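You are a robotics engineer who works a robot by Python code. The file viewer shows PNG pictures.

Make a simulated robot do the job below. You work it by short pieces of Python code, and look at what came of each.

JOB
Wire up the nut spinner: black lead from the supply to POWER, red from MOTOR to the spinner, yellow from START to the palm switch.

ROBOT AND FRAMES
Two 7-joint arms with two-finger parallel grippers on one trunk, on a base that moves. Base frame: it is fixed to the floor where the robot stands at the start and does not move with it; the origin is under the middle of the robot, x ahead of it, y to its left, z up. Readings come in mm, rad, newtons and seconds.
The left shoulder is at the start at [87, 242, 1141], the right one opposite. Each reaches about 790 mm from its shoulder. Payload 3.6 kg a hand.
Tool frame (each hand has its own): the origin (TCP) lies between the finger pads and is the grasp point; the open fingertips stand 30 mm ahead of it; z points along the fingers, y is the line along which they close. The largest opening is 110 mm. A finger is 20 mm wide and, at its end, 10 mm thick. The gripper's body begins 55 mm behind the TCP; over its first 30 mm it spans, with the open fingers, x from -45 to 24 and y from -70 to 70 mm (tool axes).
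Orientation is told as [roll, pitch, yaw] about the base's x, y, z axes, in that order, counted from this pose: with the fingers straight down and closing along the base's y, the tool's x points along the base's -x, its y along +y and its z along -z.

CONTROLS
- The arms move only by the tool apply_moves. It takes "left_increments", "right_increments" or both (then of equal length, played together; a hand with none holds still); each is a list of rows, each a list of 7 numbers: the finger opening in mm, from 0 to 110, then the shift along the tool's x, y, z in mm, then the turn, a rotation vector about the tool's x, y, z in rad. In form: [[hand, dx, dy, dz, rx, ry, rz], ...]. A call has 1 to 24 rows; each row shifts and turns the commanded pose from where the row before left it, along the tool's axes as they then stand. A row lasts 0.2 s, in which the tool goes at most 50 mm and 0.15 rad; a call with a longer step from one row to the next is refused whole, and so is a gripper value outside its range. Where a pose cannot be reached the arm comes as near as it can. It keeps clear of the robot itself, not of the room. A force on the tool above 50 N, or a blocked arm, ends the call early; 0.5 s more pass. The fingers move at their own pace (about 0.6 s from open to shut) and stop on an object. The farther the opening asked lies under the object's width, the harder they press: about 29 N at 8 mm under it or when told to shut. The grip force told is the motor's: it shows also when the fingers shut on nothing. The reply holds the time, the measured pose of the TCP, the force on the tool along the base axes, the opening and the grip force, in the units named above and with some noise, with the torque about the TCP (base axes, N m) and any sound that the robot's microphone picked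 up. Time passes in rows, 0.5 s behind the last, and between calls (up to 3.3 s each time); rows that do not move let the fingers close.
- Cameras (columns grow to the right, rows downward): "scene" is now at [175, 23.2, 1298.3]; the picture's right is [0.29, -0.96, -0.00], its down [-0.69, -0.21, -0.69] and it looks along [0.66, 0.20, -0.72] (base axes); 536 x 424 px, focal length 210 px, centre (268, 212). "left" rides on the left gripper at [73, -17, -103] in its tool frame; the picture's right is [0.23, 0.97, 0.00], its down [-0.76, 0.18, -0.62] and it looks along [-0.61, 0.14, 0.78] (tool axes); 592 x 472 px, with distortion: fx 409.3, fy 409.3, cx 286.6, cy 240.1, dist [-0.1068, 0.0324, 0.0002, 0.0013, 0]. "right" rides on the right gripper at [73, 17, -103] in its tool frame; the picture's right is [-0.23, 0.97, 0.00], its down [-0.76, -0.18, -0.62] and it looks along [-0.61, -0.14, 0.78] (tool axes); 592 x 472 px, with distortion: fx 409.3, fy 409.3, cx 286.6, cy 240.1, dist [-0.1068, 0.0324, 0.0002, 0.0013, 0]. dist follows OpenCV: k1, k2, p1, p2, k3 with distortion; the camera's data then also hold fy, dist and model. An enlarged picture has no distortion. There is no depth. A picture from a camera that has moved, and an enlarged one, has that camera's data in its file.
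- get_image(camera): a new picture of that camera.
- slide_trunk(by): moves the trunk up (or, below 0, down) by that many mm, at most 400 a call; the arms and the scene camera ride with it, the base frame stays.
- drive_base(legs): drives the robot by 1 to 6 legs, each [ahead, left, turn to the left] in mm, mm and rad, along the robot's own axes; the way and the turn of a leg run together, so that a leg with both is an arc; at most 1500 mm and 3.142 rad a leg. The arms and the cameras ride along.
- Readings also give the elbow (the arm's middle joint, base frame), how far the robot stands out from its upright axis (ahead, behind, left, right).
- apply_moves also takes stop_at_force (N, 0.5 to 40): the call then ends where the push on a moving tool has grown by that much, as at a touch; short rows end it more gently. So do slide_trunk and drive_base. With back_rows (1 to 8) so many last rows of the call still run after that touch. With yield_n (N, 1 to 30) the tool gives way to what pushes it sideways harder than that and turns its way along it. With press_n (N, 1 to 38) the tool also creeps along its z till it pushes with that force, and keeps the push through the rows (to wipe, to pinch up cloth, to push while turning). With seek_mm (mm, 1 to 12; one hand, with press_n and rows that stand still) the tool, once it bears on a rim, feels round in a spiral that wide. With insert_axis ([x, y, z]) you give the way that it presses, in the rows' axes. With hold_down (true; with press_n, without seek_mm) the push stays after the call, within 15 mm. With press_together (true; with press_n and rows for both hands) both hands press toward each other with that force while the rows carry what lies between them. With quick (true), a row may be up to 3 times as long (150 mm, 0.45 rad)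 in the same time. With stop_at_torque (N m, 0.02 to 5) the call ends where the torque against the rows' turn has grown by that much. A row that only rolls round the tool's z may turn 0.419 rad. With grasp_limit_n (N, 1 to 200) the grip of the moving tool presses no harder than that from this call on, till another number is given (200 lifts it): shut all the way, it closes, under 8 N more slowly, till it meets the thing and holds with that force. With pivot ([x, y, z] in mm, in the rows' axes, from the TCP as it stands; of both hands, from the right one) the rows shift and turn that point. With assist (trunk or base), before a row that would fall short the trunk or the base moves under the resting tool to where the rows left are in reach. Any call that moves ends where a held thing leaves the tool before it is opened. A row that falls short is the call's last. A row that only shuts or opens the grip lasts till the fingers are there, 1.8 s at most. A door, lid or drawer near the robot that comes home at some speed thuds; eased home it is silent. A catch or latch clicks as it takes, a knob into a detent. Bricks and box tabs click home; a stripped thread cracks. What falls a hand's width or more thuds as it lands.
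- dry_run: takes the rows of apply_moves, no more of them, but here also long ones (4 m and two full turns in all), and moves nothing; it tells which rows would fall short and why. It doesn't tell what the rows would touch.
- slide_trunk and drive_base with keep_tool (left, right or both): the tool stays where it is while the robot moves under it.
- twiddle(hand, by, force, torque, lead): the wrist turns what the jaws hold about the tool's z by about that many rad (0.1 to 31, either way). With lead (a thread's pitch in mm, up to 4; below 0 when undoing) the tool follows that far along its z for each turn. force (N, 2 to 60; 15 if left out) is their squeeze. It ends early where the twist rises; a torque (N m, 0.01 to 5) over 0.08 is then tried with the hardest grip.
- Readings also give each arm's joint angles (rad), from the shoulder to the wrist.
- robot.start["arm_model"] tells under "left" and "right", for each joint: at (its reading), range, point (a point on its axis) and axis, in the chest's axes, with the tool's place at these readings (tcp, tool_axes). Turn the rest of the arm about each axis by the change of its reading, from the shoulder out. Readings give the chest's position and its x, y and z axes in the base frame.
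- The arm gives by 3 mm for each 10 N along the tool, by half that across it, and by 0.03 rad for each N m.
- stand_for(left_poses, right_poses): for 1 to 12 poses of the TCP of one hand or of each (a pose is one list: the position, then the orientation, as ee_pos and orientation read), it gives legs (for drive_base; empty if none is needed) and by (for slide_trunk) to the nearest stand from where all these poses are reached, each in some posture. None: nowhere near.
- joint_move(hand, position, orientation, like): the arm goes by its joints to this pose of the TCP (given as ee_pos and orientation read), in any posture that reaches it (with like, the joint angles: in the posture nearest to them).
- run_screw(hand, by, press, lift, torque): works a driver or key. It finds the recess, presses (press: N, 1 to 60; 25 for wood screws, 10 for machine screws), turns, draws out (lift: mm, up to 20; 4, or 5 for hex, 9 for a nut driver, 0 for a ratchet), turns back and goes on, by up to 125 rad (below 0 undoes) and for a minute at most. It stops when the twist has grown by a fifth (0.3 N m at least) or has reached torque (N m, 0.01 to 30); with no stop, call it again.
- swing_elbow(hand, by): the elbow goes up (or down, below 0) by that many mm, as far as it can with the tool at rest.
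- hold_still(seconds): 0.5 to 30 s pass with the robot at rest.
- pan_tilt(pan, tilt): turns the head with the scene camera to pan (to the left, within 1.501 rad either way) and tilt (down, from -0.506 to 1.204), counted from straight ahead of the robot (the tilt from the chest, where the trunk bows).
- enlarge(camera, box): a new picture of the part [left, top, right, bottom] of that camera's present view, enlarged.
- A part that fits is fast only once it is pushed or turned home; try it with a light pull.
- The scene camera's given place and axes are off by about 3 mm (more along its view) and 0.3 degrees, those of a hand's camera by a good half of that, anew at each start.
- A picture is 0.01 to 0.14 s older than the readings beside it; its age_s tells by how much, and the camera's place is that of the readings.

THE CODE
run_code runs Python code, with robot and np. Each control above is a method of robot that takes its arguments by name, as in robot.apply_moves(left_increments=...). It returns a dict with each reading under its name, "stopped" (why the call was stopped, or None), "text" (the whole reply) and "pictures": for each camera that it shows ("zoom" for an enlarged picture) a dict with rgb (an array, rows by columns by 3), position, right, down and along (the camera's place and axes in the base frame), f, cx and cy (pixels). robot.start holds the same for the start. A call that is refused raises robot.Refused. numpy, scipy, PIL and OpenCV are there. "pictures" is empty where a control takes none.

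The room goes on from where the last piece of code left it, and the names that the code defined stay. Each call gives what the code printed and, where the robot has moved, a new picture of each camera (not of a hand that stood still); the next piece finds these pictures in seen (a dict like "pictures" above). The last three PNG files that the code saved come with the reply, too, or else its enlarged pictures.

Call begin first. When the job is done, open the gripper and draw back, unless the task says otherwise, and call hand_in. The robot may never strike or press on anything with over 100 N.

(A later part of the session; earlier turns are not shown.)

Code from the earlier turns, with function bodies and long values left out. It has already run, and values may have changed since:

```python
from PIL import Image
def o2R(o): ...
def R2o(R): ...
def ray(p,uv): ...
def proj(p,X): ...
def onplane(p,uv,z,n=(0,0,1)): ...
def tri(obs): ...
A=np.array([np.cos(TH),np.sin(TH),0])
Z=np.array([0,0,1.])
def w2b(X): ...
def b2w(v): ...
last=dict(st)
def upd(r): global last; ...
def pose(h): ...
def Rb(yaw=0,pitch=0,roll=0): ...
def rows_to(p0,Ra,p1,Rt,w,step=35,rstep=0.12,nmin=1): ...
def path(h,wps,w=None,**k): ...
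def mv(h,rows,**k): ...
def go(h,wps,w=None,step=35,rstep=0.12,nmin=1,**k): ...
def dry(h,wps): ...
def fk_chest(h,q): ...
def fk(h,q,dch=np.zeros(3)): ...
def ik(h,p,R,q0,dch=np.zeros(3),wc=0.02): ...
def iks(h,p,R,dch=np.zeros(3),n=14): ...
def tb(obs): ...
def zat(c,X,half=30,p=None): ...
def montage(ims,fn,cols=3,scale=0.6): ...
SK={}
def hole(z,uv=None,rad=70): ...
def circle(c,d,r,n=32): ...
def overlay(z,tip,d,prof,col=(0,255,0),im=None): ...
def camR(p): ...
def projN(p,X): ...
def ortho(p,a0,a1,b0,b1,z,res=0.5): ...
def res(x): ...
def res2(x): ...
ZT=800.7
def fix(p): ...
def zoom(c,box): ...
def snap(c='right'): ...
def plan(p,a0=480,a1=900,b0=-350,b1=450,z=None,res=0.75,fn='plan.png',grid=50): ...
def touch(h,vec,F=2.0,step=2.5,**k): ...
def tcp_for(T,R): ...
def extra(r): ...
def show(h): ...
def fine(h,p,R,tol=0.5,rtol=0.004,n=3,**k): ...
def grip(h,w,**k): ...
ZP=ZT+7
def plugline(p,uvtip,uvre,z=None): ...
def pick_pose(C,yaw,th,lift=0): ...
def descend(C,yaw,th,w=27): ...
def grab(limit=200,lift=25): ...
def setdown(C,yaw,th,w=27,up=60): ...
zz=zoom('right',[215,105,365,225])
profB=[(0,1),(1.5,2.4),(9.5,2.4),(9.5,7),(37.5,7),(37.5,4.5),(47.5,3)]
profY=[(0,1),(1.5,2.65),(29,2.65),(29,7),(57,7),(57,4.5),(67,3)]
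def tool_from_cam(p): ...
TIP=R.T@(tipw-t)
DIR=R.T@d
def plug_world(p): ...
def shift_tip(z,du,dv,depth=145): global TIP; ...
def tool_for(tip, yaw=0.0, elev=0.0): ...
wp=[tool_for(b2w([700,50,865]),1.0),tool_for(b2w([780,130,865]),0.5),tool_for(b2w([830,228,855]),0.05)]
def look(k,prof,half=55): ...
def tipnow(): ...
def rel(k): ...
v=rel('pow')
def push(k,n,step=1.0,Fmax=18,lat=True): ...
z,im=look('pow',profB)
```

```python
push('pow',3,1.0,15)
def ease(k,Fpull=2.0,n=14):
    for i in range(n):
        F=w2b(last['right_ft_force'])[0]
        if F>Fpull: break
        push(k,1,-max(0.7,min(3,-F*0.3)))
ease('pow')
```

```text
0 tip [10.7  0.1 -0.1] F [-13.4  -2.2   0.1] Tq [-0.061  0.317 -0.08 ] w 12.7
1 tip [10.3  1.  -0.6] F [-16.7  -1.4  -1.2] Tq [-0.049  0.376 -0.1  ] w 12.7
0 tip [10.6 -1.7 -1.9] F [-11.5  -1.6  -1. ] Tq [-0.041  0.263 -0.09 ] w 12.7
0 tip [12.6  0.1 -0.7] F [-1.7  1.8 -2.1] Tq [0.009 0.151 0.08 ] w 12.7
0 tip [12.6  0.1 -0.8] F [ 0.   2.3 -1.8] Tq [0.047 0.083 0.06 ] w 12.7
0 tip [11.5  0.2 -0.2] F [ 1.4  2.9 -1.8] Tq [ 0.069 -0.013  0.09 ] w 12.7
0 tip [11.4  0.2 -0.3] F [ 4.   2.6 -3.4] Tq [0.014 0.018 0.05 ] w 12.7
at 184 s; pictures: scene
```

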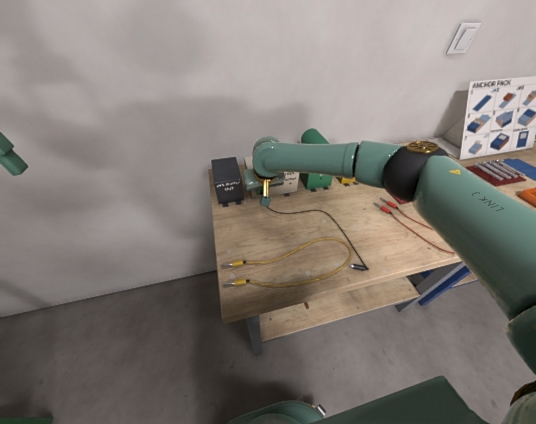

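```python
def release(k,w=30):
    push(k,8,1.3,7.5)
    push(k,1,-2.0)
    grip('right',w)
    p,R=pose('right');go('right',[(p+b2w([-22,0,30]),None)],step=8)
release('pow')
p=snap();z=zat('right',SK['pow']-20*A,55,p)
Image.fromarray(z['rgb']).save('z.png')
go('right',[(b2w([740,200,950]),Rb(0.3,-0.4)),(b2w([600,-40,930]),Rb(1.2,-0.2))])
zs=zoom('scene',[190,130,470,350]);plan(zs);
```

```text
0 tip [10.7  0.2 -0.4] F [ 3.9 -1.6 -0.1] Tq [ 0.016 -0.074 -0.02 ] w 12.7
1 tip [10.7  0.2 -0.4] F [ 1.1 -0.6  0.6] Tq [-0.014 -0.018 -0.01 ] w 12.7
2 tip [10.5 -0.1 -1.5] F [-1.4 -2.  -0.5] Tq [-0.045  0.029 -0.08 ] w 12.7
3 tip [11.4  1.1 -0.2] F [-5.7 -2.2 -2.7] Tq [-0.046  0.131 -0.05 ] w 12.7
4 tip [11.5  0.2  0.3] F [-9.7 -1.9 -2. ] Tq [-0.025  0.239 -0.08 ] w 12.7
0 tip [11.1  0.6 -2. ] F [-4.  -1.  -0.5] Tq [-0.026  0.127 -0.05 ] w 12.7
right t 190.5 bench [841.6 233.2 870.3] rpy [ 0.001 -0.496  0.002] F [-0.4 -0.4  0.2] w 29.6 g 0.1 
right t 192.1 bench [820.5 231.6 900.2] rpy [ 0.001 -0.496  0.002] F [-0.2 -0.4 -0.1] w 29.6 g 0.1 
right t 195.4 bench [601.8 -40.  929.9] rpy [-0.005 -0.2    1.198] F [ 0.3 -0.6  0.3] w 29.6 g 0.1
at 195 s; pictures: scene, right, z.png, plan.png
```

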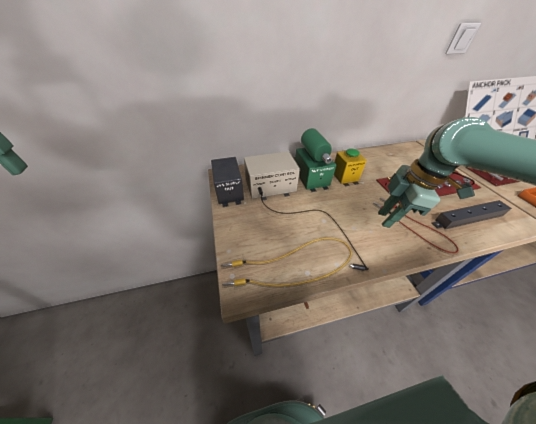

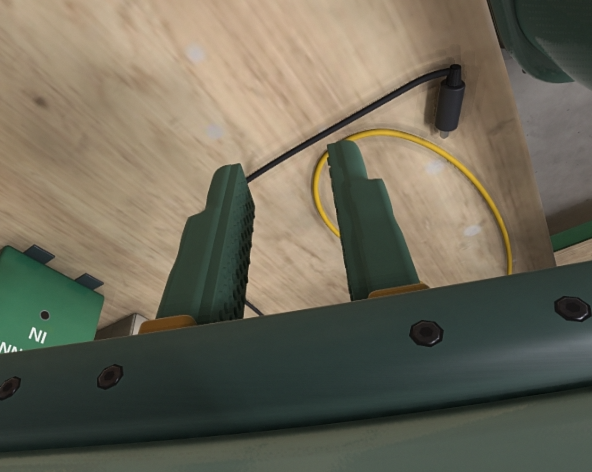

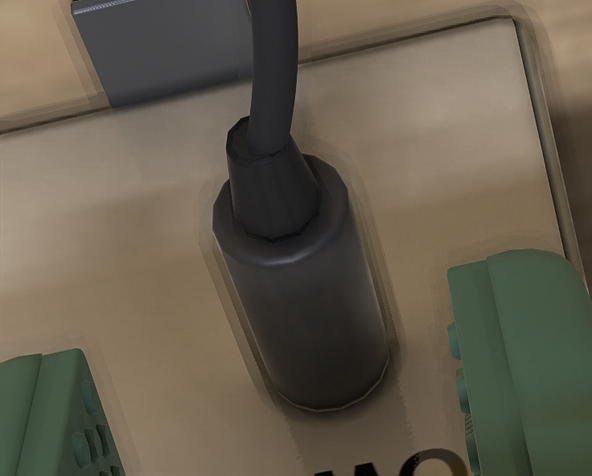

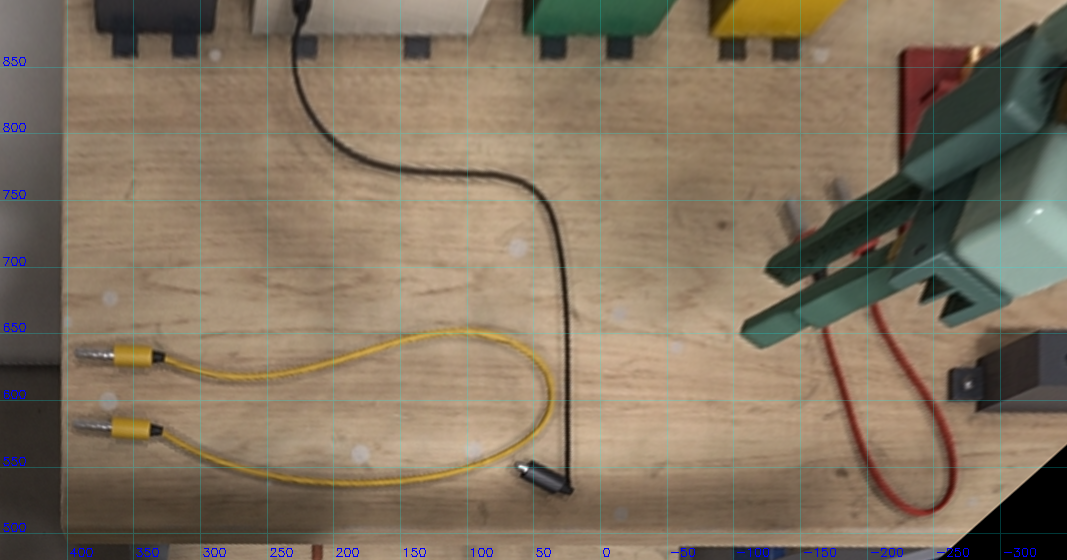

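```python
Pn=b2w([543,43,ZP])
wp=[(b2w([545,50,900]),Rb(1.1,0.0))]
dry('right',wp);go('right',wp);upd(robot.hold_still(seconds=0.5));print(last['right_joint angles'],w2b(last['right_elbow']))
z=zat('right',Pn,100)
plan(z,500,600,-10,110,z=ZT+4,res=0.15,grid=10);
Image.fromarray(z['rgb']).save('z.png')
```

```text
every row is in reach
right t 196.8 bench [541.2  53.1 898.4] rpy [0.001 0.002 1.103] F [ 0.2 -1.2  0.5] w 29.6 g 0.1 
[1.637, 1.265, -1.663, 2.224, 1.95, -1.723, 0.391] [ 356.034 -167.212 1130.8  ]
at 197 s; pictures: scene, right, plan.png, z.png
```

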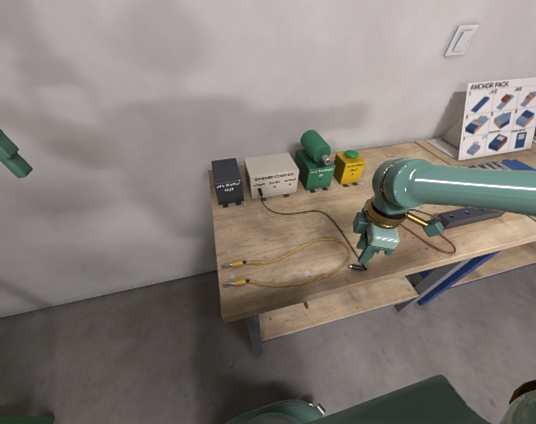

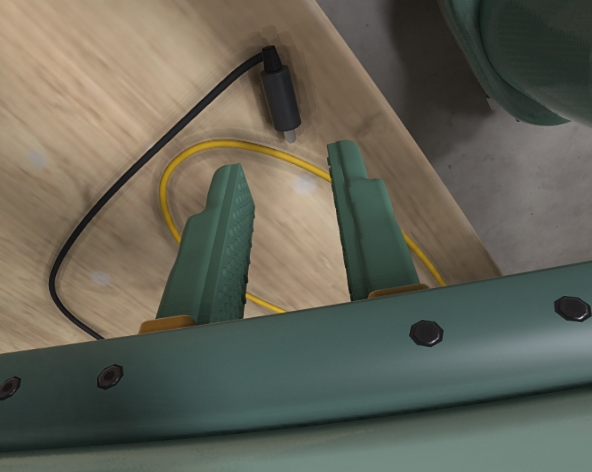

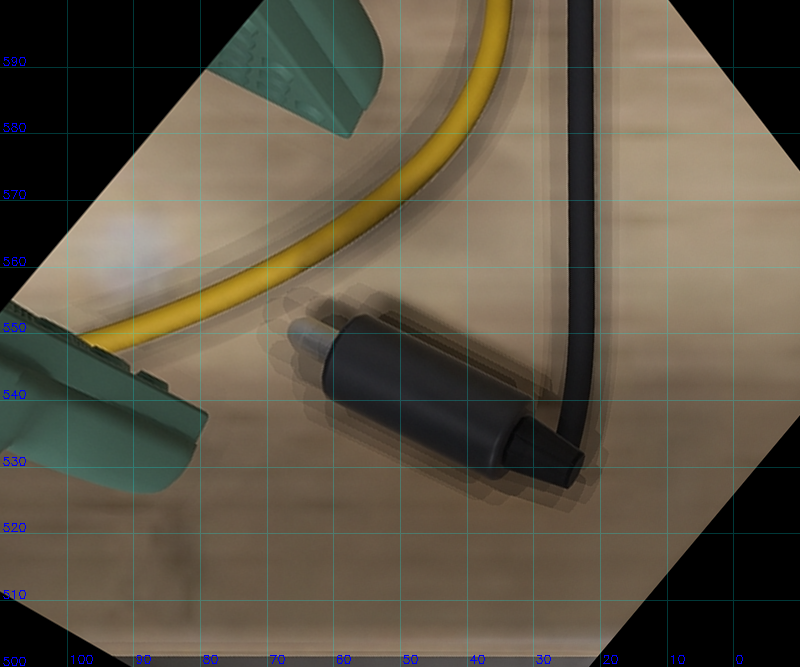

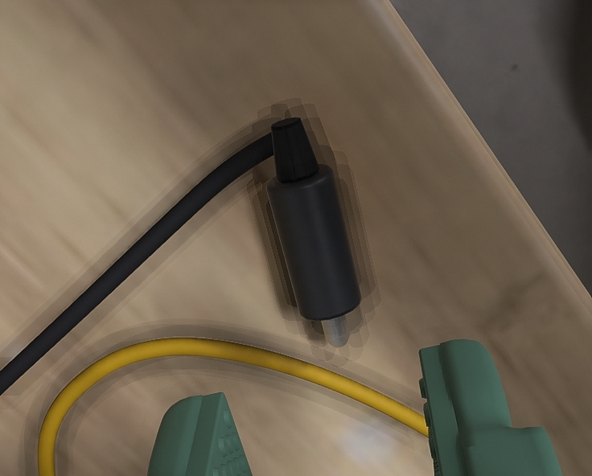

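```python
t,e,d,yaw=plugline(z,(338,344),(286,123))
q,R=pick_pose(e+24*d,yaw,0.5,0);dry('right',[(q+[0,0,30],R),(q,R)])
descend(e+24*d,yaw,0.5,w=22)
z=zat('right',e+24*d,60)
p,R=pose('right');t_,R_=tool_from_cam(z);T=t_+30*R_[:,2];print('T rel plug along/lat',(T-e)@d,(T-e)@np.cross(Z,d))
Image.fromarray(overlay(z,e+47.5*d,d,profB)).save('z.png')
```

```text
tip [550.1  64.9 807.7] rear [528.9  23.5 807.7] len 46.5 yaw 1.096
every row is in reach
right t 198.7 bench [534.5  29.3 862.7] rpy [-0.002 -0.501  1.094] F [ 0.8 -0.5  1. ] w 21.7 g 0.0 
right t 199.4 bench [532.3  33.1 849. ] rpy [-0.002 -0.499  1.094] F [-0.  -0.2  0. ] w 21.7 g 0.1 
right t 200.0 bench [534.6  31.2 849. ] rpy [-0.002 -0.499  1.094] F [ 0.3 -0.5 -0.8] w 21.7 g 0.0 
T rel plug along/lat 23.13854640912356 -1.5279415994708683
at 200 s; pictures: scene, right, z.png
```

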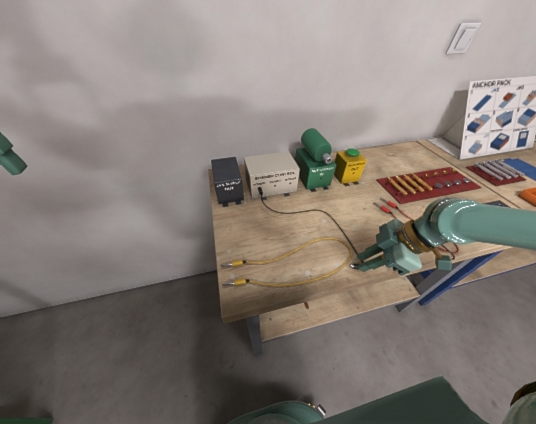

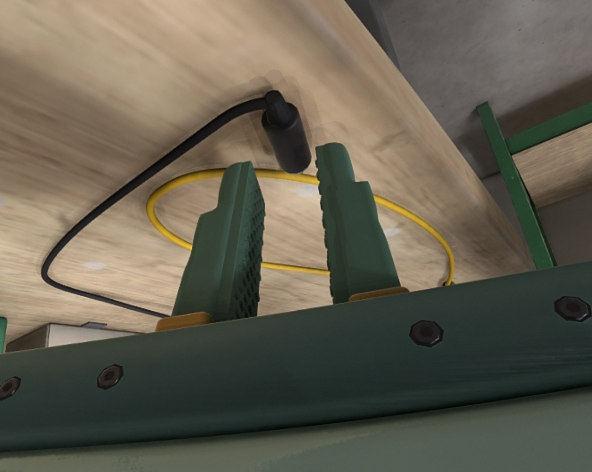

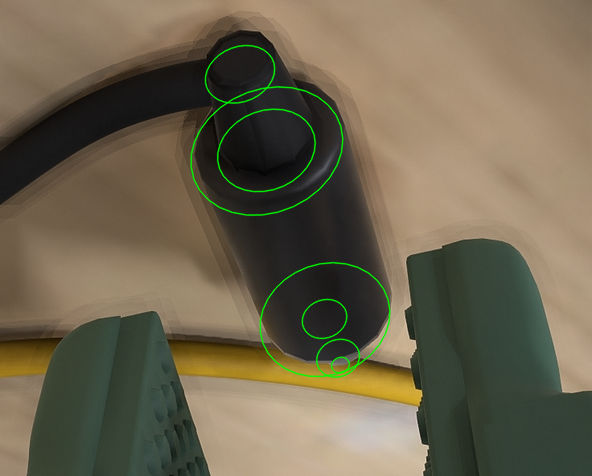

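```python
p,R=pose('right');go('right',[(p+1.2*np.cross(Z,d)+0.8*d,None)])
g=grab(lift=35)
zz=zoom('right',[215,105,365,225])
t_,R_=tool_from_cam(g[1]);tipw=e+47.5*d
TIP=R_.T@(tipw-t_);DIR=R_.T@d;print(TIP,DIR)
TIP[1]=0;DIR[1]=0;shift_tip(zz,4,-14)
tw,dw=plug_world(zz)
montage([x['rgb'][60:300,170:410] for x in g],'m.png',cols=3,scale=1.5)
Image.fromarray(overlay(zz,tw,dw,profB)).save('z.png')
```

```text
right t 200.5 bench [535.1  33.  849.1] rpy [-0.002 -0.499  1.094] F [0.3 0.1 0.2] w 21.7 g 0.0 
   > stopped in row 15 (right hand): the force on the tool changed by as much as was asked; the commanded pose now lies on the row's line, as far along as the tool got
right t 203.9 bench [533.7  34.3 831.6] rpy [-0.    -0.499  1.094] F [-0.5 -0.1  1. ] w 21.8 g 0.6 STOP
right t 204.3 bench [534.   34.2 832.1] rpy [-0.    -0.499  1.094] F [-0.6 -0.1  0.8] w 21.7 g 0.0 
right t 205.3 bench [534.8  34.  831.5] rpy [ 0.001 -0.498  1.105] F [ 0.5 -0.8  1.7] w 12.8 g 29.2 
right t 206.7 bench [533.1  33.4 867.2] rpy [ 0.001 -0.498  1.105] F [ 0.7 -0.8  0. ] w 12.8 g 29.2 
[-19.161  -0.876  38.389] [-0.878 -0.007  0.479]
TIP [-18.273   0.584  39.184]
at 207 s; pictures: scene, right, m.png, z.png
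```

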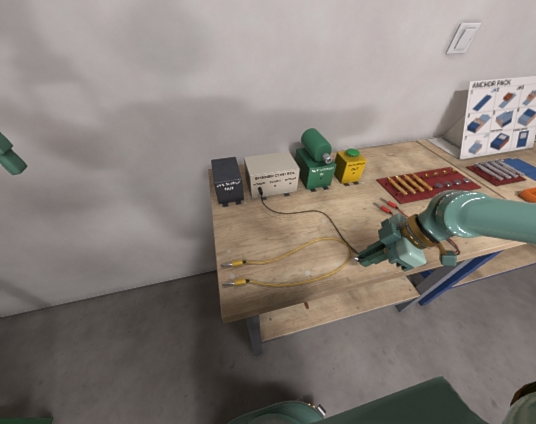

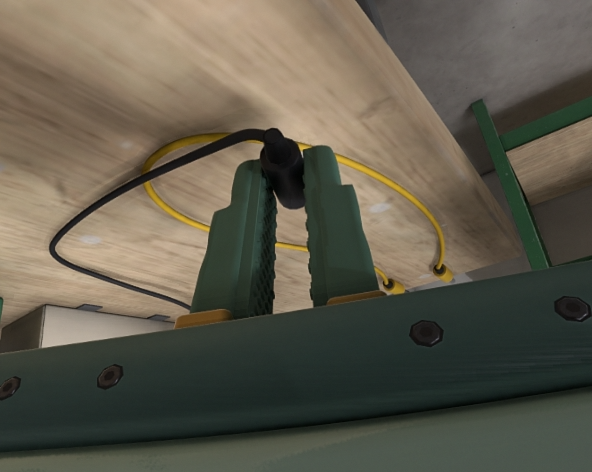

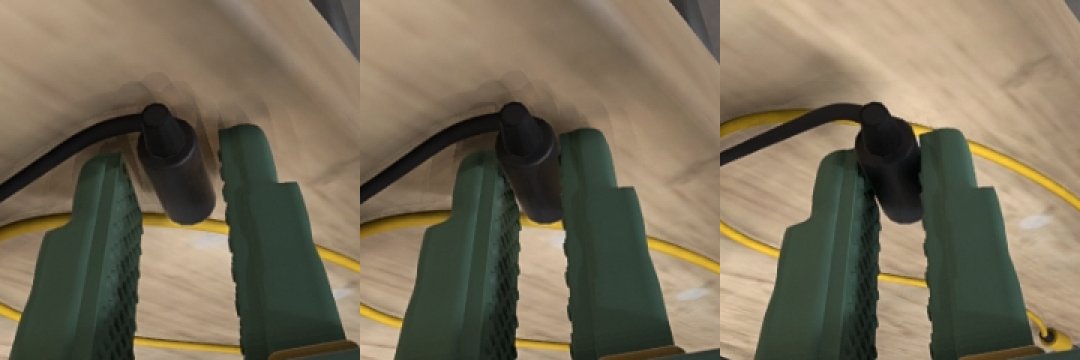

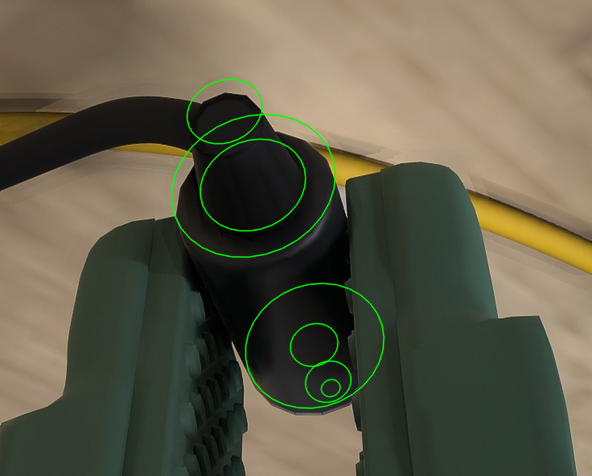

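```python
shift_tip(zz,3,11)
wp=[tool_for(b2w([590,70,930]),0.9),tool_for(b2w([680,190,940]),0.7),tool_for(b2w([770,330,900]),0.3)]
dry('right',wp+[tool_for(SK['sup']+10*A)])
go('right',wp,step=18,rstep=0.08)
```

```text
TIP [-19.099   0.67   38.559]
every row is in reach
right t 212.6 bench [741.5 315.5 924.9] rpy [ 0.005 -0.504  0.292] F [-1.4 -0.9 -0.3] w 12.8 g 29.1
at 213 s; pictures: scene, right
```

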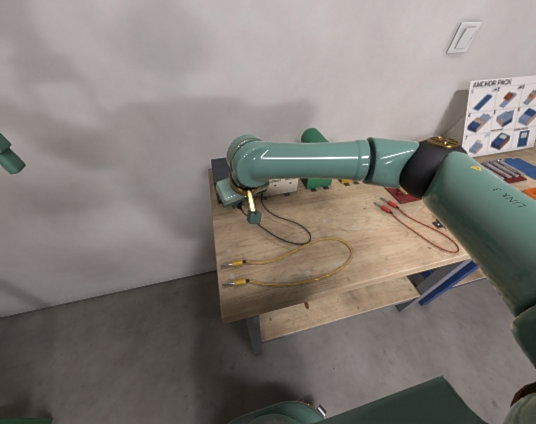

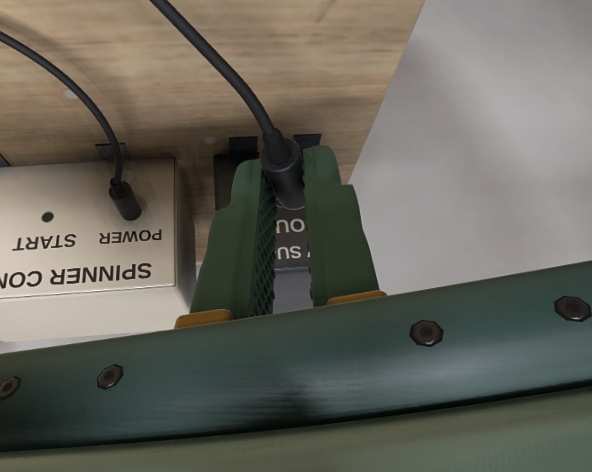

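```python
SK['sup']=b2w([873.2,333.0,845.0])
go('right',[tool_for(SK['sup']-45*A+5*Z)],step=15,rstep=0.08)
go('right',[tool_for(SK['sup']-22*A)],step=8)
z,im=look('sup',profB);montage([z['rgb'],im],'m.png',cols=2,scale=0.9)
```

```text
right t 214.1 bench [790.8 333.  874.5] rpy [ 0.002 -0.495  0.001] F [-0.3 -0.  -1. ] w 12.8 g 29.3 
right t 215.2 bench [817.1 333.  870.3] rpy [-0.002 -0.501  0.002] F [ 0.2 -0.4  0. ] w 12.8 g 29.1 
tip-socket (bench) [-21.1   1.2   0.9] dir [1.    0.002 0.002]
at 215 s; pictures: scene, right, m.png
```

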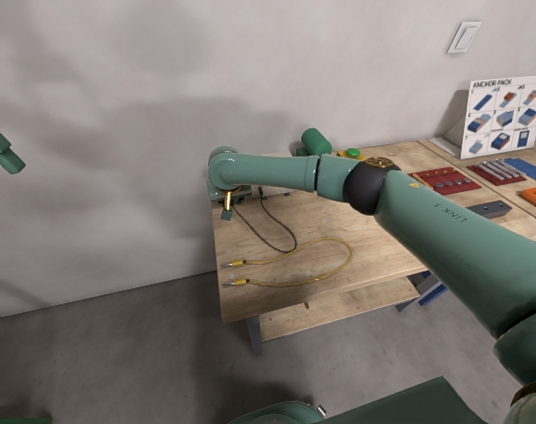

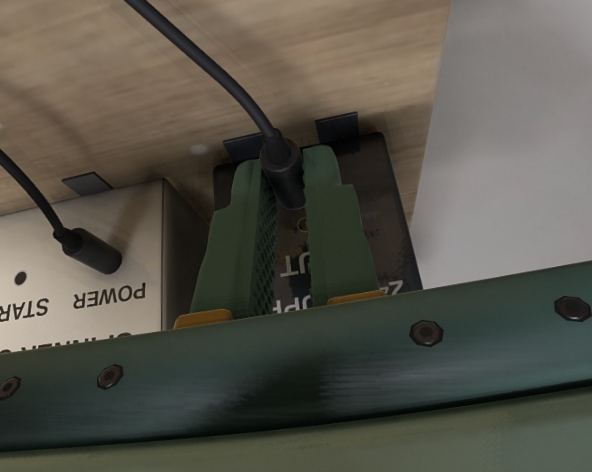

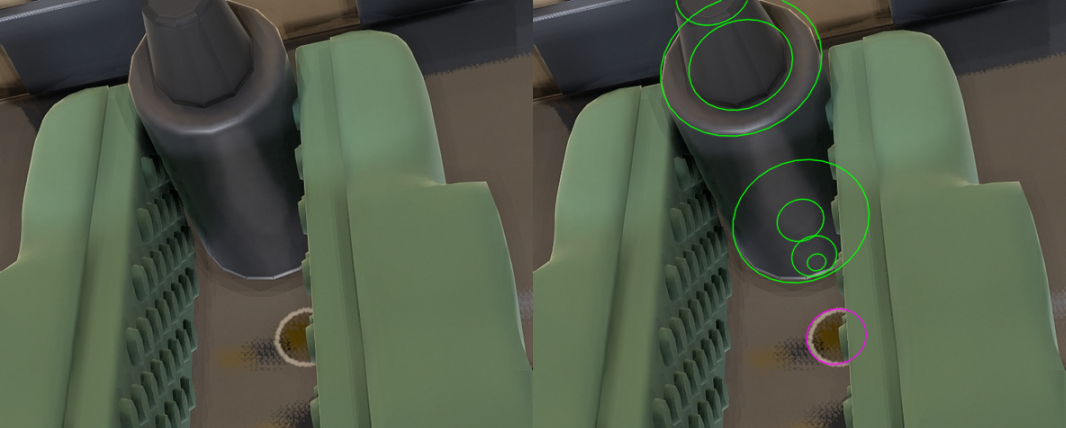

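```python
v=rel('sup')
touch('right',b2w([-v[0]-5,-v[1],-v[2]-0.3]),F=3,step=3)
v=rel('sup')
touch('right',b2w([-v[0]+5,-0.6*v[1],0.6*(-0.3-v[2])]),F=4,step=1.0)
v=rel('sup')
push('sup',4,1.0,9)
```

```text
tip-socket [-21.1   1.2   0.9] dir [1.    0.002 0.002]
right t 216.9 bench [833.3 330.6 868.6] rpy [-0.001 -0.501  0.002] F [-0.3 -0.5 -0.1] w 12.8 g 28.7 
tip-socket [-5.4 -1.  -0.9] dir [1.    0.002 0.003]
   > stopped in row 11 (right hand): the force on the tool changed by as much as was asked; the commanded pose now lies on the row's line, as far along as the tool got
right t 219.5 bench [839.8 332.6 870.4] rpy [-0.001 -0.503  0.004] F [-0.5  0.6  1.3] w 12.8 g 29.3 STOP
tip-socket [3.5 0.4 0.6] dir [1.    0.003 0.003]
0 tip [ 2.8 -0.5  0.9] F [-4.3  0.7  1.7] Tq [0.035 0.024 0.01 ] w 12.8
1 tip [ 3.4 -0.2 -0.5] F [-4.4  1.   3.8] Tq [-0.004 -0.02  -0.02 ] w 12.8
2 tip [ 3.5 -1.  -0. ] F [-5.5  0.2  4.8] Tq [0.004 0.02  0.06 ] w 12.8
3 tip [ 5.  -0.4  0.1] F [-6.4  0.5  2.7] Tq [-0.016  0.125  0.02 ] w 12.8
at 223 s; pictures: scene, right
```

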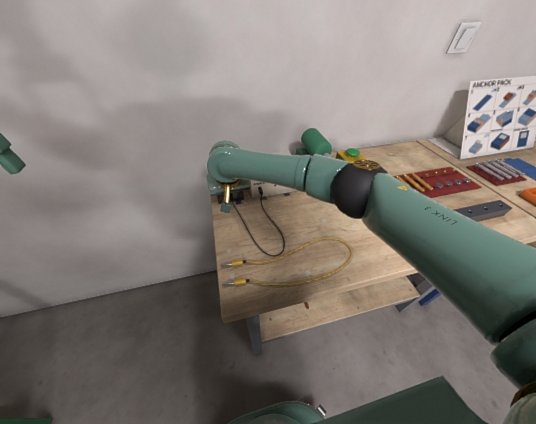

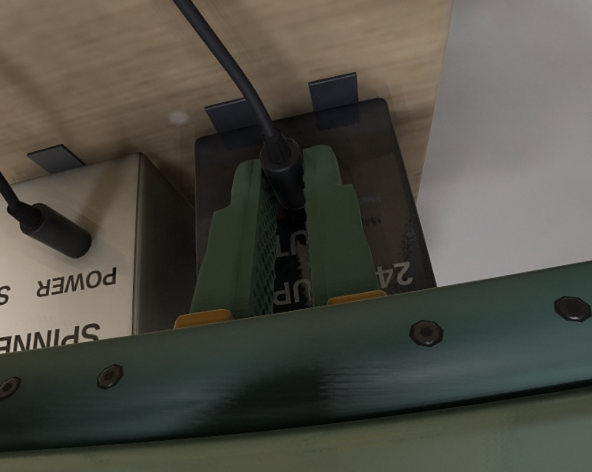

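```python
push('sup',12,1.0,15.5)
```

```text
0 tip [ 4.6 -0.3 -0.3] F [-8.1  0.6  1.6] Tq [0.011 0.161 0.04 ] w 12.8
1 tip [ 5.1 -1.2 -0.3] F [-9.   0.3  3.1] Tq [-0.007  0.175  0.   ] w 12.8
2 tip [ 6.1 -0.7  0.8] F [-9.5 -0.1  2.5] Tq [0.007 0.141 0.01 ] w 12.8
3 tip [ 6.3 -0.7  0.7] F [-12.    0.5   3.5] Tq [ 0.007  0.192 -0.01 ] w 12.8
4 tip [ 8.1 -0.5  0.9] F [-8.7  0.4  1.4] Tq [0.013 0.12  0.02 ] w 12.8
   > heard: snap
5 tip [ 8.3 -0.6  0.8] F [-9.1 -0.1  2.2] Tq [ 0.007  0.192 -0.01 ] w 12.8
6 tip [10.7 -1.2  0.5] F [-11.3  -0.1   2.9] Tq [ 0.001  0.163 -0.03 ] w 12.8
7 tip [ 9.1 -0.6 -0.3] F [-14.9  -0.6   2. ] Tq [ 0.012  0.273 -0.05 ] w 12.8
8 tip [10.2 -0.5 -1. ] F [-17.1  -1.2   3.6] Tq [-0.049  0.274 -0.06 ] w 12.8
at 231 s; pictures: scene, right
```

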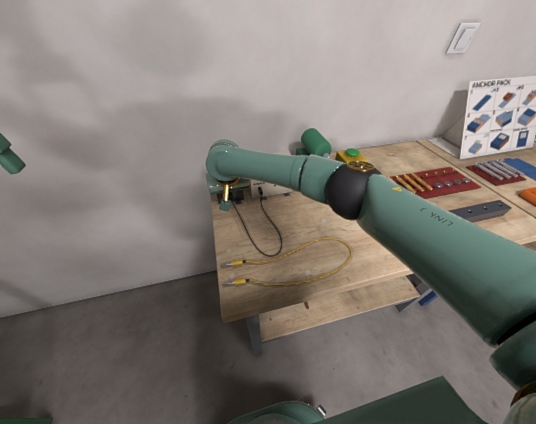

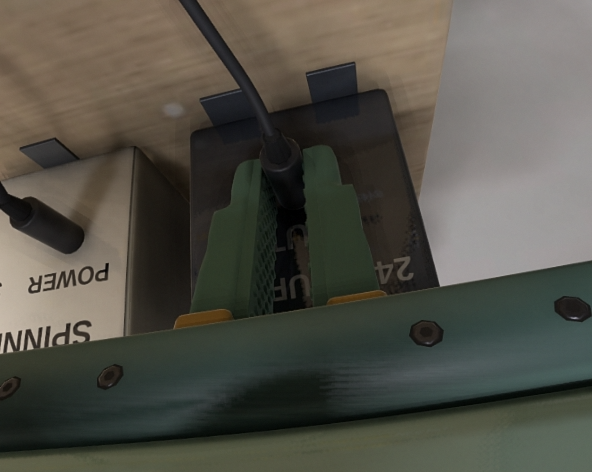

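```python
ease('sup')
release('sup')
go('right',[(b2w([800,300,940]),Rb(0,-0.3)),(b2w([850,283,960]),Rb(0,0.1))],w=110)
upd(robot.hold_still(seconds=0.5))
z=zat('right',b2w([855,283,845]),100);Image.fromarray(z['rgb']).save('z.png')
```

```text
0 tip [10.7 -0.1 -1.1] F [-11.2  -1.2   4.1] Tq [-0.056  0.235 -0.06 ] w 12.8
0 tip [ 9.8 -0.2  0.9] F [-1.9 -0.7  3. ] Tq [0.012 0.008 0.   ] w 12.8
0 tip [ 9.  -1.4  0.6] F [0.7 0.9 3.6] Tq [-0.029 -0.096  0.02 ] w 12.8
0 tip [ 9.4 -0.8  0.1] F [2.1 0.1 3. ] Tq [-0.009 -0.151  0.03 ] w 12.8
0 tip [10.2 -0.8 -0.9] F [ 1.9 -0.1  1.8] Tq [ 0.022 -0.147  0.01 ] w 12.8
1 tip [10.7 -0.4 -0.8] F [-3.5 -1.1  2.1] Tq [-0.006  0.022 -0.02 ] w 12.8
2 tip [10.8 -0.2 -2.3] F [-6.9 -1.2  2. ] Tq [-0.04  0.11 -0.04] w 12.8
3 tip [ 9.8 -1.5  0.5] F [-12.   -0.4   1.2] Tq [-0.011  0.206 -0.01 ] w 12.8
0 tip [9.5 0.1 0.4] F [-7.1 -1.5  2. ] Tq [-0.001  0.153 -0.04 ] w 12.8
right t 241.2 bench [846.5 333.6 870. ] rpy [-0.006 -0.496 -0.004] F [-0.7 -0.8  0. ] w 29.8 g 0.1 
right t 242.6 bench [826.3 331.3 898.3] rpy [-0.008 -0.505 -0.003] F [ 0.3 -0.7  0.2] w 29.8 g 0.1 
   > right hand out of reach, approached as far as the arm can: row 5 (row 5: the arm is stretched; short by 9.0 mm and 0.07 rad)
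right t 244.1 bench [830.8 288.1 951.7] rpy [ 0.006 -0.059  0.006] F [ 0.  -0.3 -0.7] w 110.0 g 0.0
at 245 s; pictures: scene, right, z.png
```

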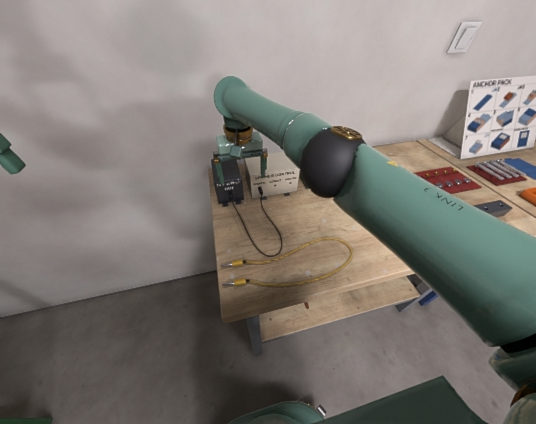

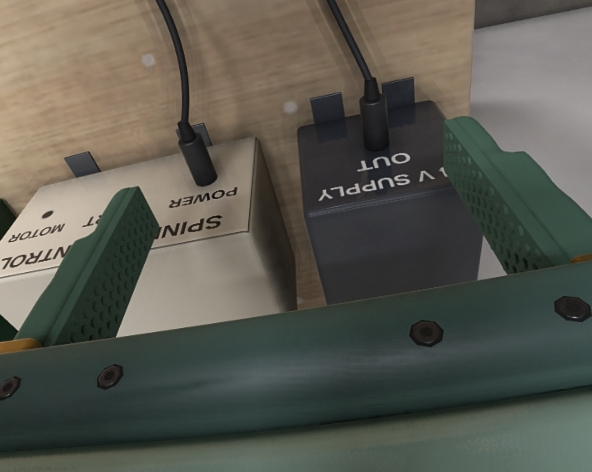

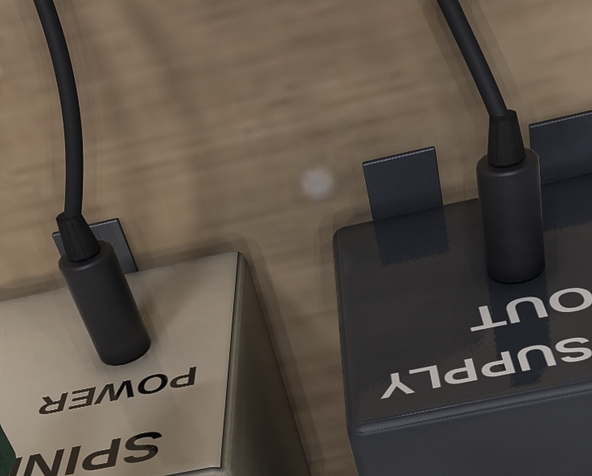

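```python
go('right',[(b2w([740,250,980]),Rb(0,-0.3)),(b2w([700,50,990]),Rb(0.3,-0.2))])
r=upd(robot.drive_base(legs=[[0,-200,0]]));extra(r);print(r['robot x, y, heading']);show('right')
upd(robot.pan_tilt(pan=-0.1,tilt=0.8))
go('right',[(b2w([735,-165,905]),Rb(0.42,0.0))]);upd(robot.hold_still(seconds=0.5))
z=zat('right',b2w([728,-168,ZP]),90);Image.fromarray(z['rgb']).save('z.png')
```

```text
right t 247.3 bench [698.4  50.3 992.9] rpy [ 0.001 -0.199  0.302] F [-0.4 -0.5 -0.3] w 110.0 g 0.1 
[120.7, 180.1, 0.188]
right t 249.6 bench [ 696.3 -162.1  994.2] rpy [-0.001 -0.2    0.294] F [-1.   0.2 -0.2] w 110.0 g 0.1 
right t 251.7 bench [ 735.4 -163.3  906.8] rpy [0.001 0.002 0.418] F [-0.   0.9  0.3] w 110.0 g 0.1
at 252 s; pictures: scene, right, left, z.png
```

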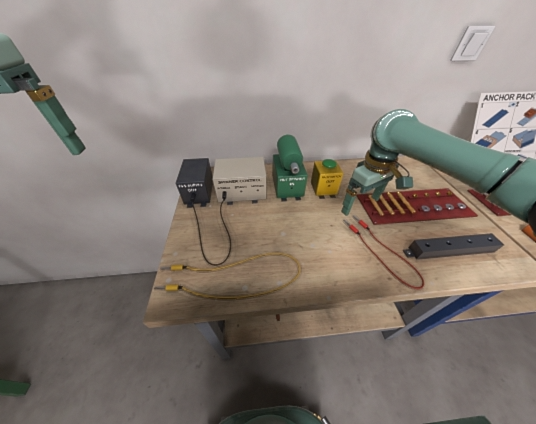

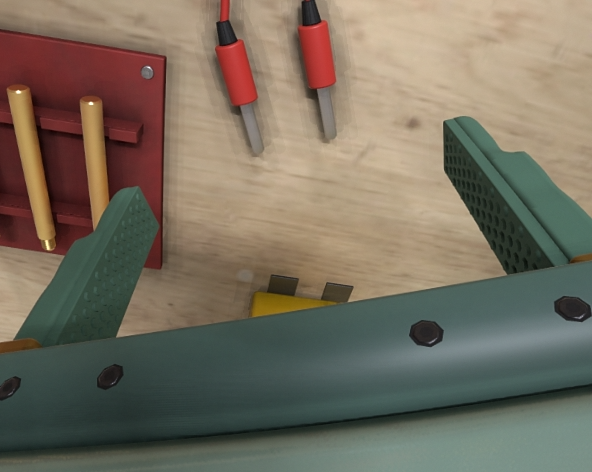

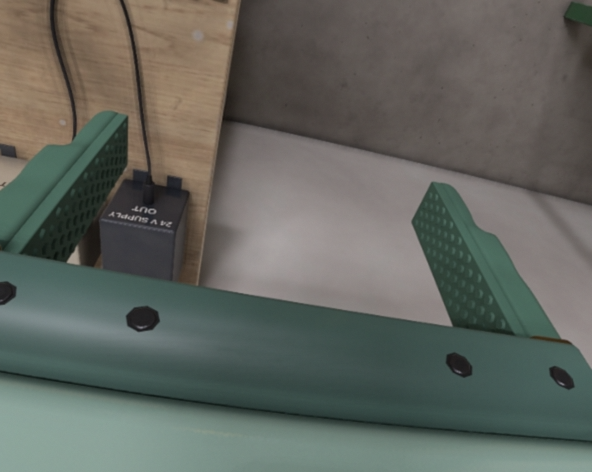

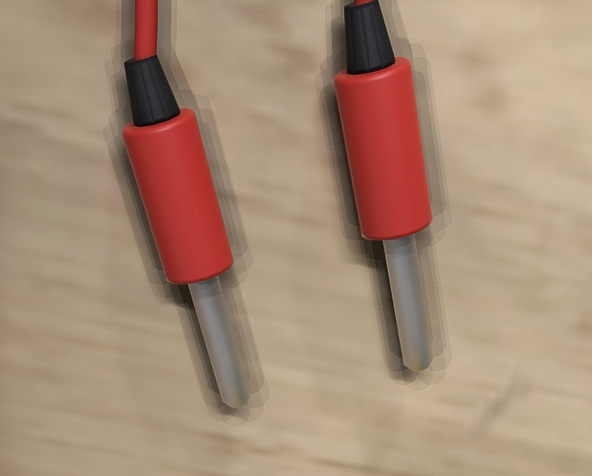

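```python
ZP=ZT+6.5
t2,e2,d2,yaw2=plugline(z,(236,405),(141,61))
t,e,d,yaw=plugline(z,(419,370),(361,5))
def Trel(e,d):
    p=snap();t_,R_=tool_from_cam(p);T=t_+30*R_[:,2];v=np.array([(T-e)@d,(T-e)@np.cross(Z,d),T[2]-ZT]);print('T rel plug',np.round(v,1));return v
descend(e+22*d,yaw,0.5,w=26)
Trel(e,d)
z=zat('right',e+30*d,65)
Image.fromarray(overlay(z,e+67*d,d,profY)).save('z.png')
```

```text
tip [ 763.5 -174.4  807.2] rear [ 702.2 -200.3  807.2] len 66.6 yaw 0.4
tip [ 748.4 -138.2  807.2] rear [ 686.7 -164.7  807.2] len 67.1 yaw 0.407
right t 253.7 bench [ 691.6 -162.9  860.1] rpy [-0.007 -0.498  0.41 ] F [-0.3  0.5  0.4] w 25.5 g 0.0 
right t 254.3 bench [ 695.  -161.1  848.9] rpy [ 0.007 -0.501  0.406] F [0.5 0.3 0.1] w 25.5 g 0.1 
right t 254.8 bench [ 695.1 -162.   847.6] rpy [ 0.005 -0.501  0.406] F [-0.1  0.1 -0.2] w 25.5 g 0.1 
T rel plug [22.  -2.4 21. ]
at 255 s; pictures: scene, right, z.png
```

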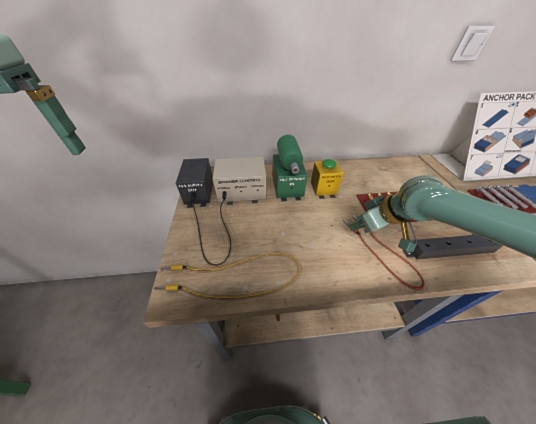

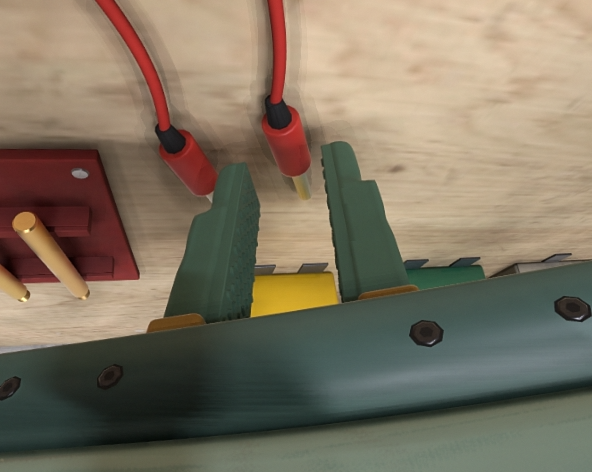

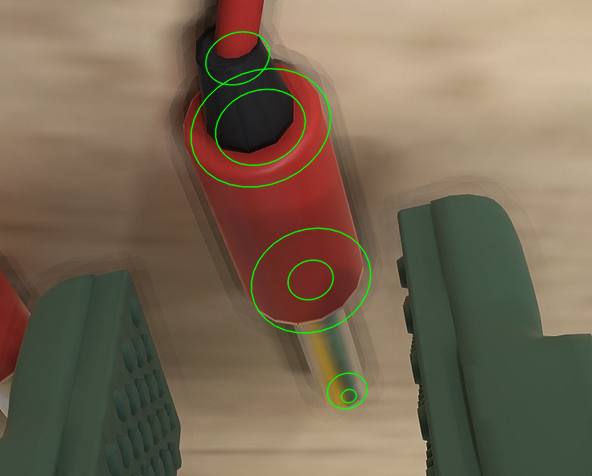

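```python
p,R=pose('right');go('right',[(p+1.5*np.cross(Z,d),None)])
def grab_measure(prof,lift=35):
    global TIP,DIR,zz,g
    g=grab(lift=lift)
    zz=zoom('right',[205,120,375,255])
    t_,R_=tool_from_cam(g[1]);tipw=e+prof[-1][0]*d
    TIP=R_.T@(tipw-t_);DIR=R_.T@d;print(TIP,DIR)
    TIP[1]=0.55;DIR[1]=0
    tw,dw=plug_world(zz)
    montage([x['rgb'][60:300,170:410] for x in g],'m.png',cols=3,scale=1.5)
    montage([zz['rgb'],overlay(zz,tw,dw,prof)],'z.png',cols=2,scale=1)
grab_measure(profY)
```

```text
right t 255.3 bench [ 693.9 -160.4  848.8] rpy [ 0.005 -0.501  0.406] F [0.4 0.2 0. ] w 25.5 g 0.0 
   > stopped in row 14 (right hand): the force on the tool changed by as much as was asked; the commanded pose now lies on the row's line, as far along as the tool got
right t 258.6 bench [ 693.3 -161.7  832.6] rpy [ 0.005 -0.501  0.406] F [-1.   0.2  0.6] w 25.4 g 0.1 STOP
right t 258.9 bench [ 693.7 -161.7  832.8] rpy [ 0.005 -0.501  0.406] F [0.2 0.3 0.5] w 25.5 g 0.0 
right t 259.9 bench [ 693.6 -161.   831.4] rpy [ 0.007 -0.501  0.404] F [ 0.4 -0.8 -0.2] w 12.8 g 28.7 
right t 261.2 bench [ 694.8 -161.1  867.6] rpy [ 0.005 -0.501  0.406] F [-0.3  0.2  0.3] w 12.8 g 29.0 
[-39.855  -0.341  49.198] [-0.877 -0.001  0.48 ]
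at 261 s; pictures: scene, right, m.png, z.png
```

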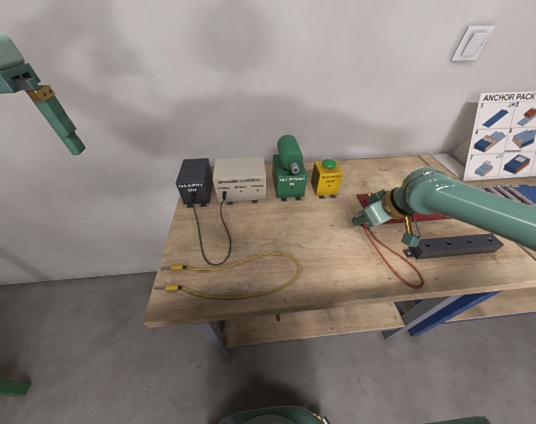

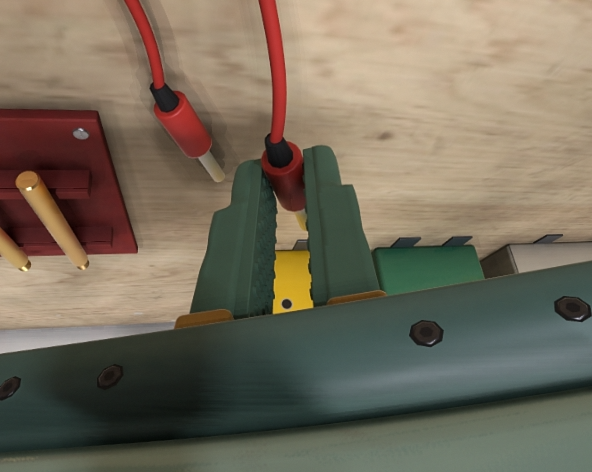

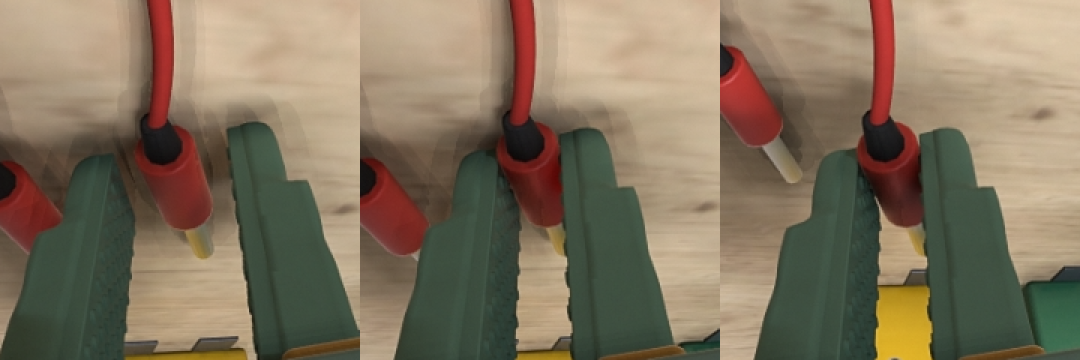

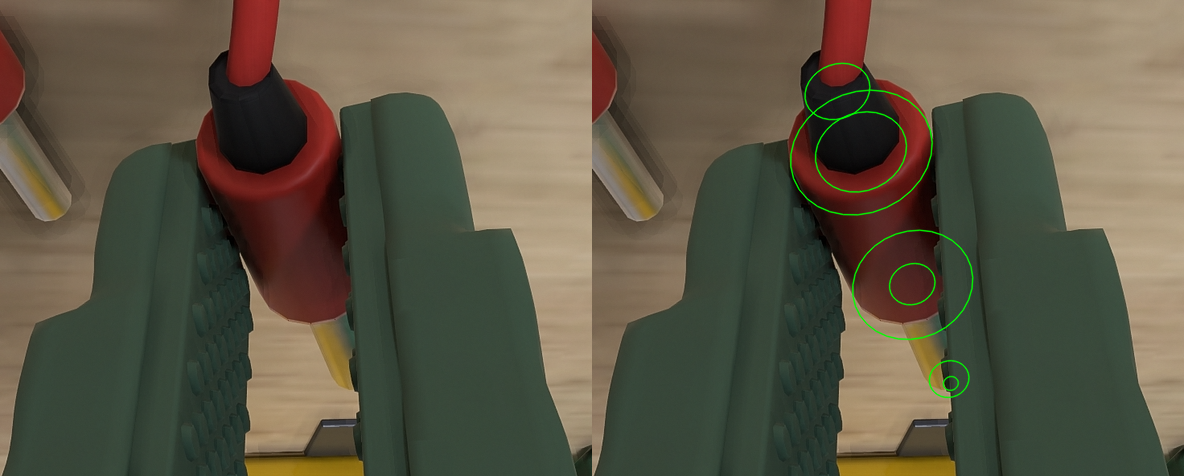

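```python
shift_tip(zz,-2,-11)
SK['motor']=b2w([873.0,123.0,845.2])
wp=[tool_for(b2w([775,-70,865]),0.45),tool_for(b2w([805,60,865]),0.4),tool_for(b2w([825,120,852]),0.05)]
dry('right',wp+[tool_for(SK['motor']+30*A)])
go('right',wp,step=14,rstep=0.08)
go('right',[tool_for(SK['motor']-20*A)],step=8)
z,im=look('motor',profY,70);montage([z['rgb'],im],'m.png',cols=2,scale=0.9)
```

```text
TIP [-38.944   0.553  49.906]
every row is in reach
right t 266.1 bench [768.3 116.1 874. ] rpy [-0.008 -0.501  0.05 ] F [-0.2 -0.3  0. ] w 12.8 g 28.6 
right t 267.3 bench [792.  123.6 872. ] rpy [ 0.001 -0.505  0.001] F [ 0.5  0.2 -0.6] w 12.8 g 28.6 
tip-socket (bench) [-21.8   0.5   1.8] dir [1.    0.    0.004]
at 267 s; pictures: scene, right, m.png
```

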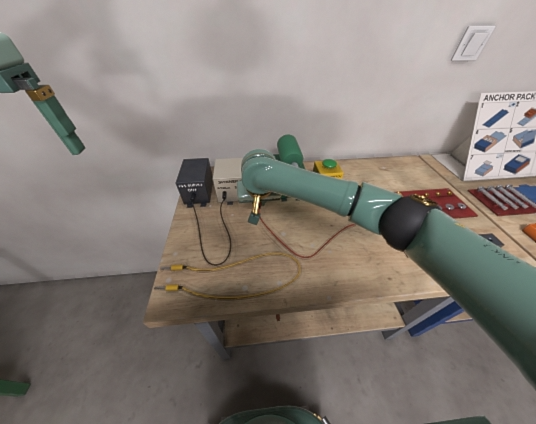

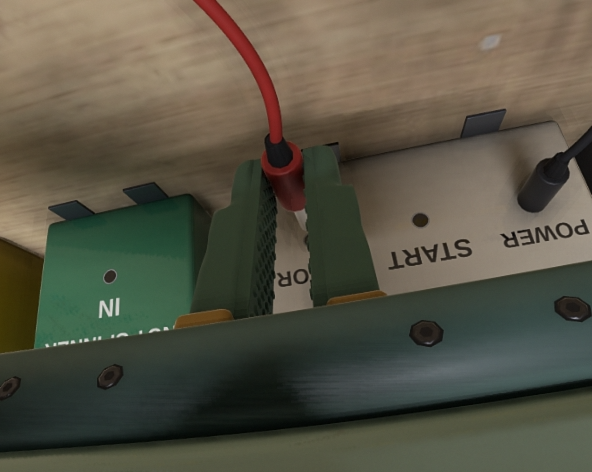

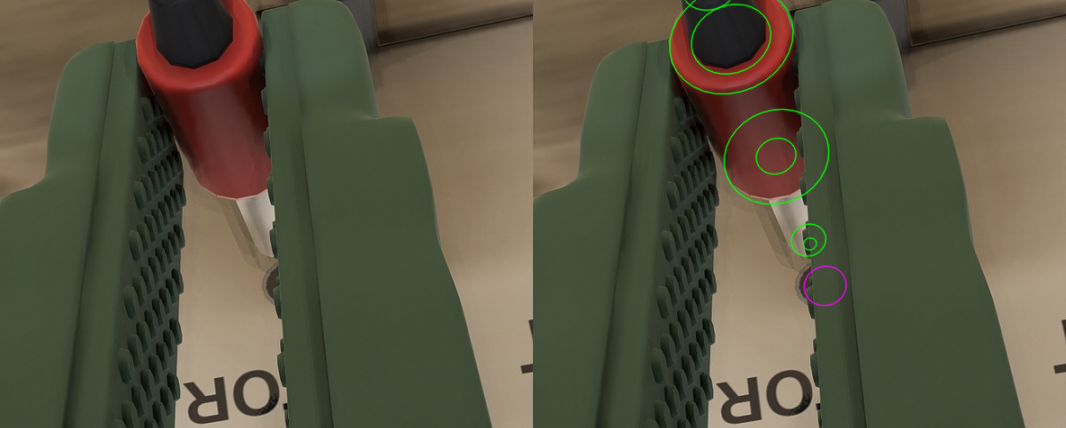

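```python
SK['motor']=b2w([873.0,122.3,845.2])
def enter(k,depth=12,F=4):
    v=rel(k)
    touch('right',b2w([-v[0]-5,-v[1],-v[2]]),F=3,step=3)
    v=rel(k)
    if np.hypot(v[1],v[2])>1.2:
        go('right',[(pose('right')[0]+b2w([0,-0.7*v[1],-0.7*v[2]]),None)]);v=rel(k)
    else:
        pass
    touch('right',b2w([-v[0]+depth,-0.4*v[1],-0.4*v[2]]),F=F,step=1.0)
    return rel(k)
enter('motor')
z,im=look('motor',profY,70);montage([z['rgb'],im],'m.png',cols=2,scale=0.9)
```

```text
tip-socket [-21.8   1.2   1.8] dir [1.    0.    0.004]
right t 268.9 bench [810.2 122.1 869.9] rpy [ 0.    -0.506 -0.001] F [ 0.2  0.1 -0.1] w 12.8 g 29.1 
tip-socket [-4.3  0.5 -0.8] dir [1.    0.    0.006]
right t 272.5 bench [824.7 122.5 869.5] rpy [ 0.002 -0.502  0.002] F [-1.4  1.4 -1.8] w 12.8 g 28.8 
tip-socket [11.   1.4 -0.6] dir [1.    0.005 0.002]
tip-socket (bench) [11.   1.4 -0.6] dir [1.    0.005 0.002]
at 273 s; pictures: scene, right, m.png
```

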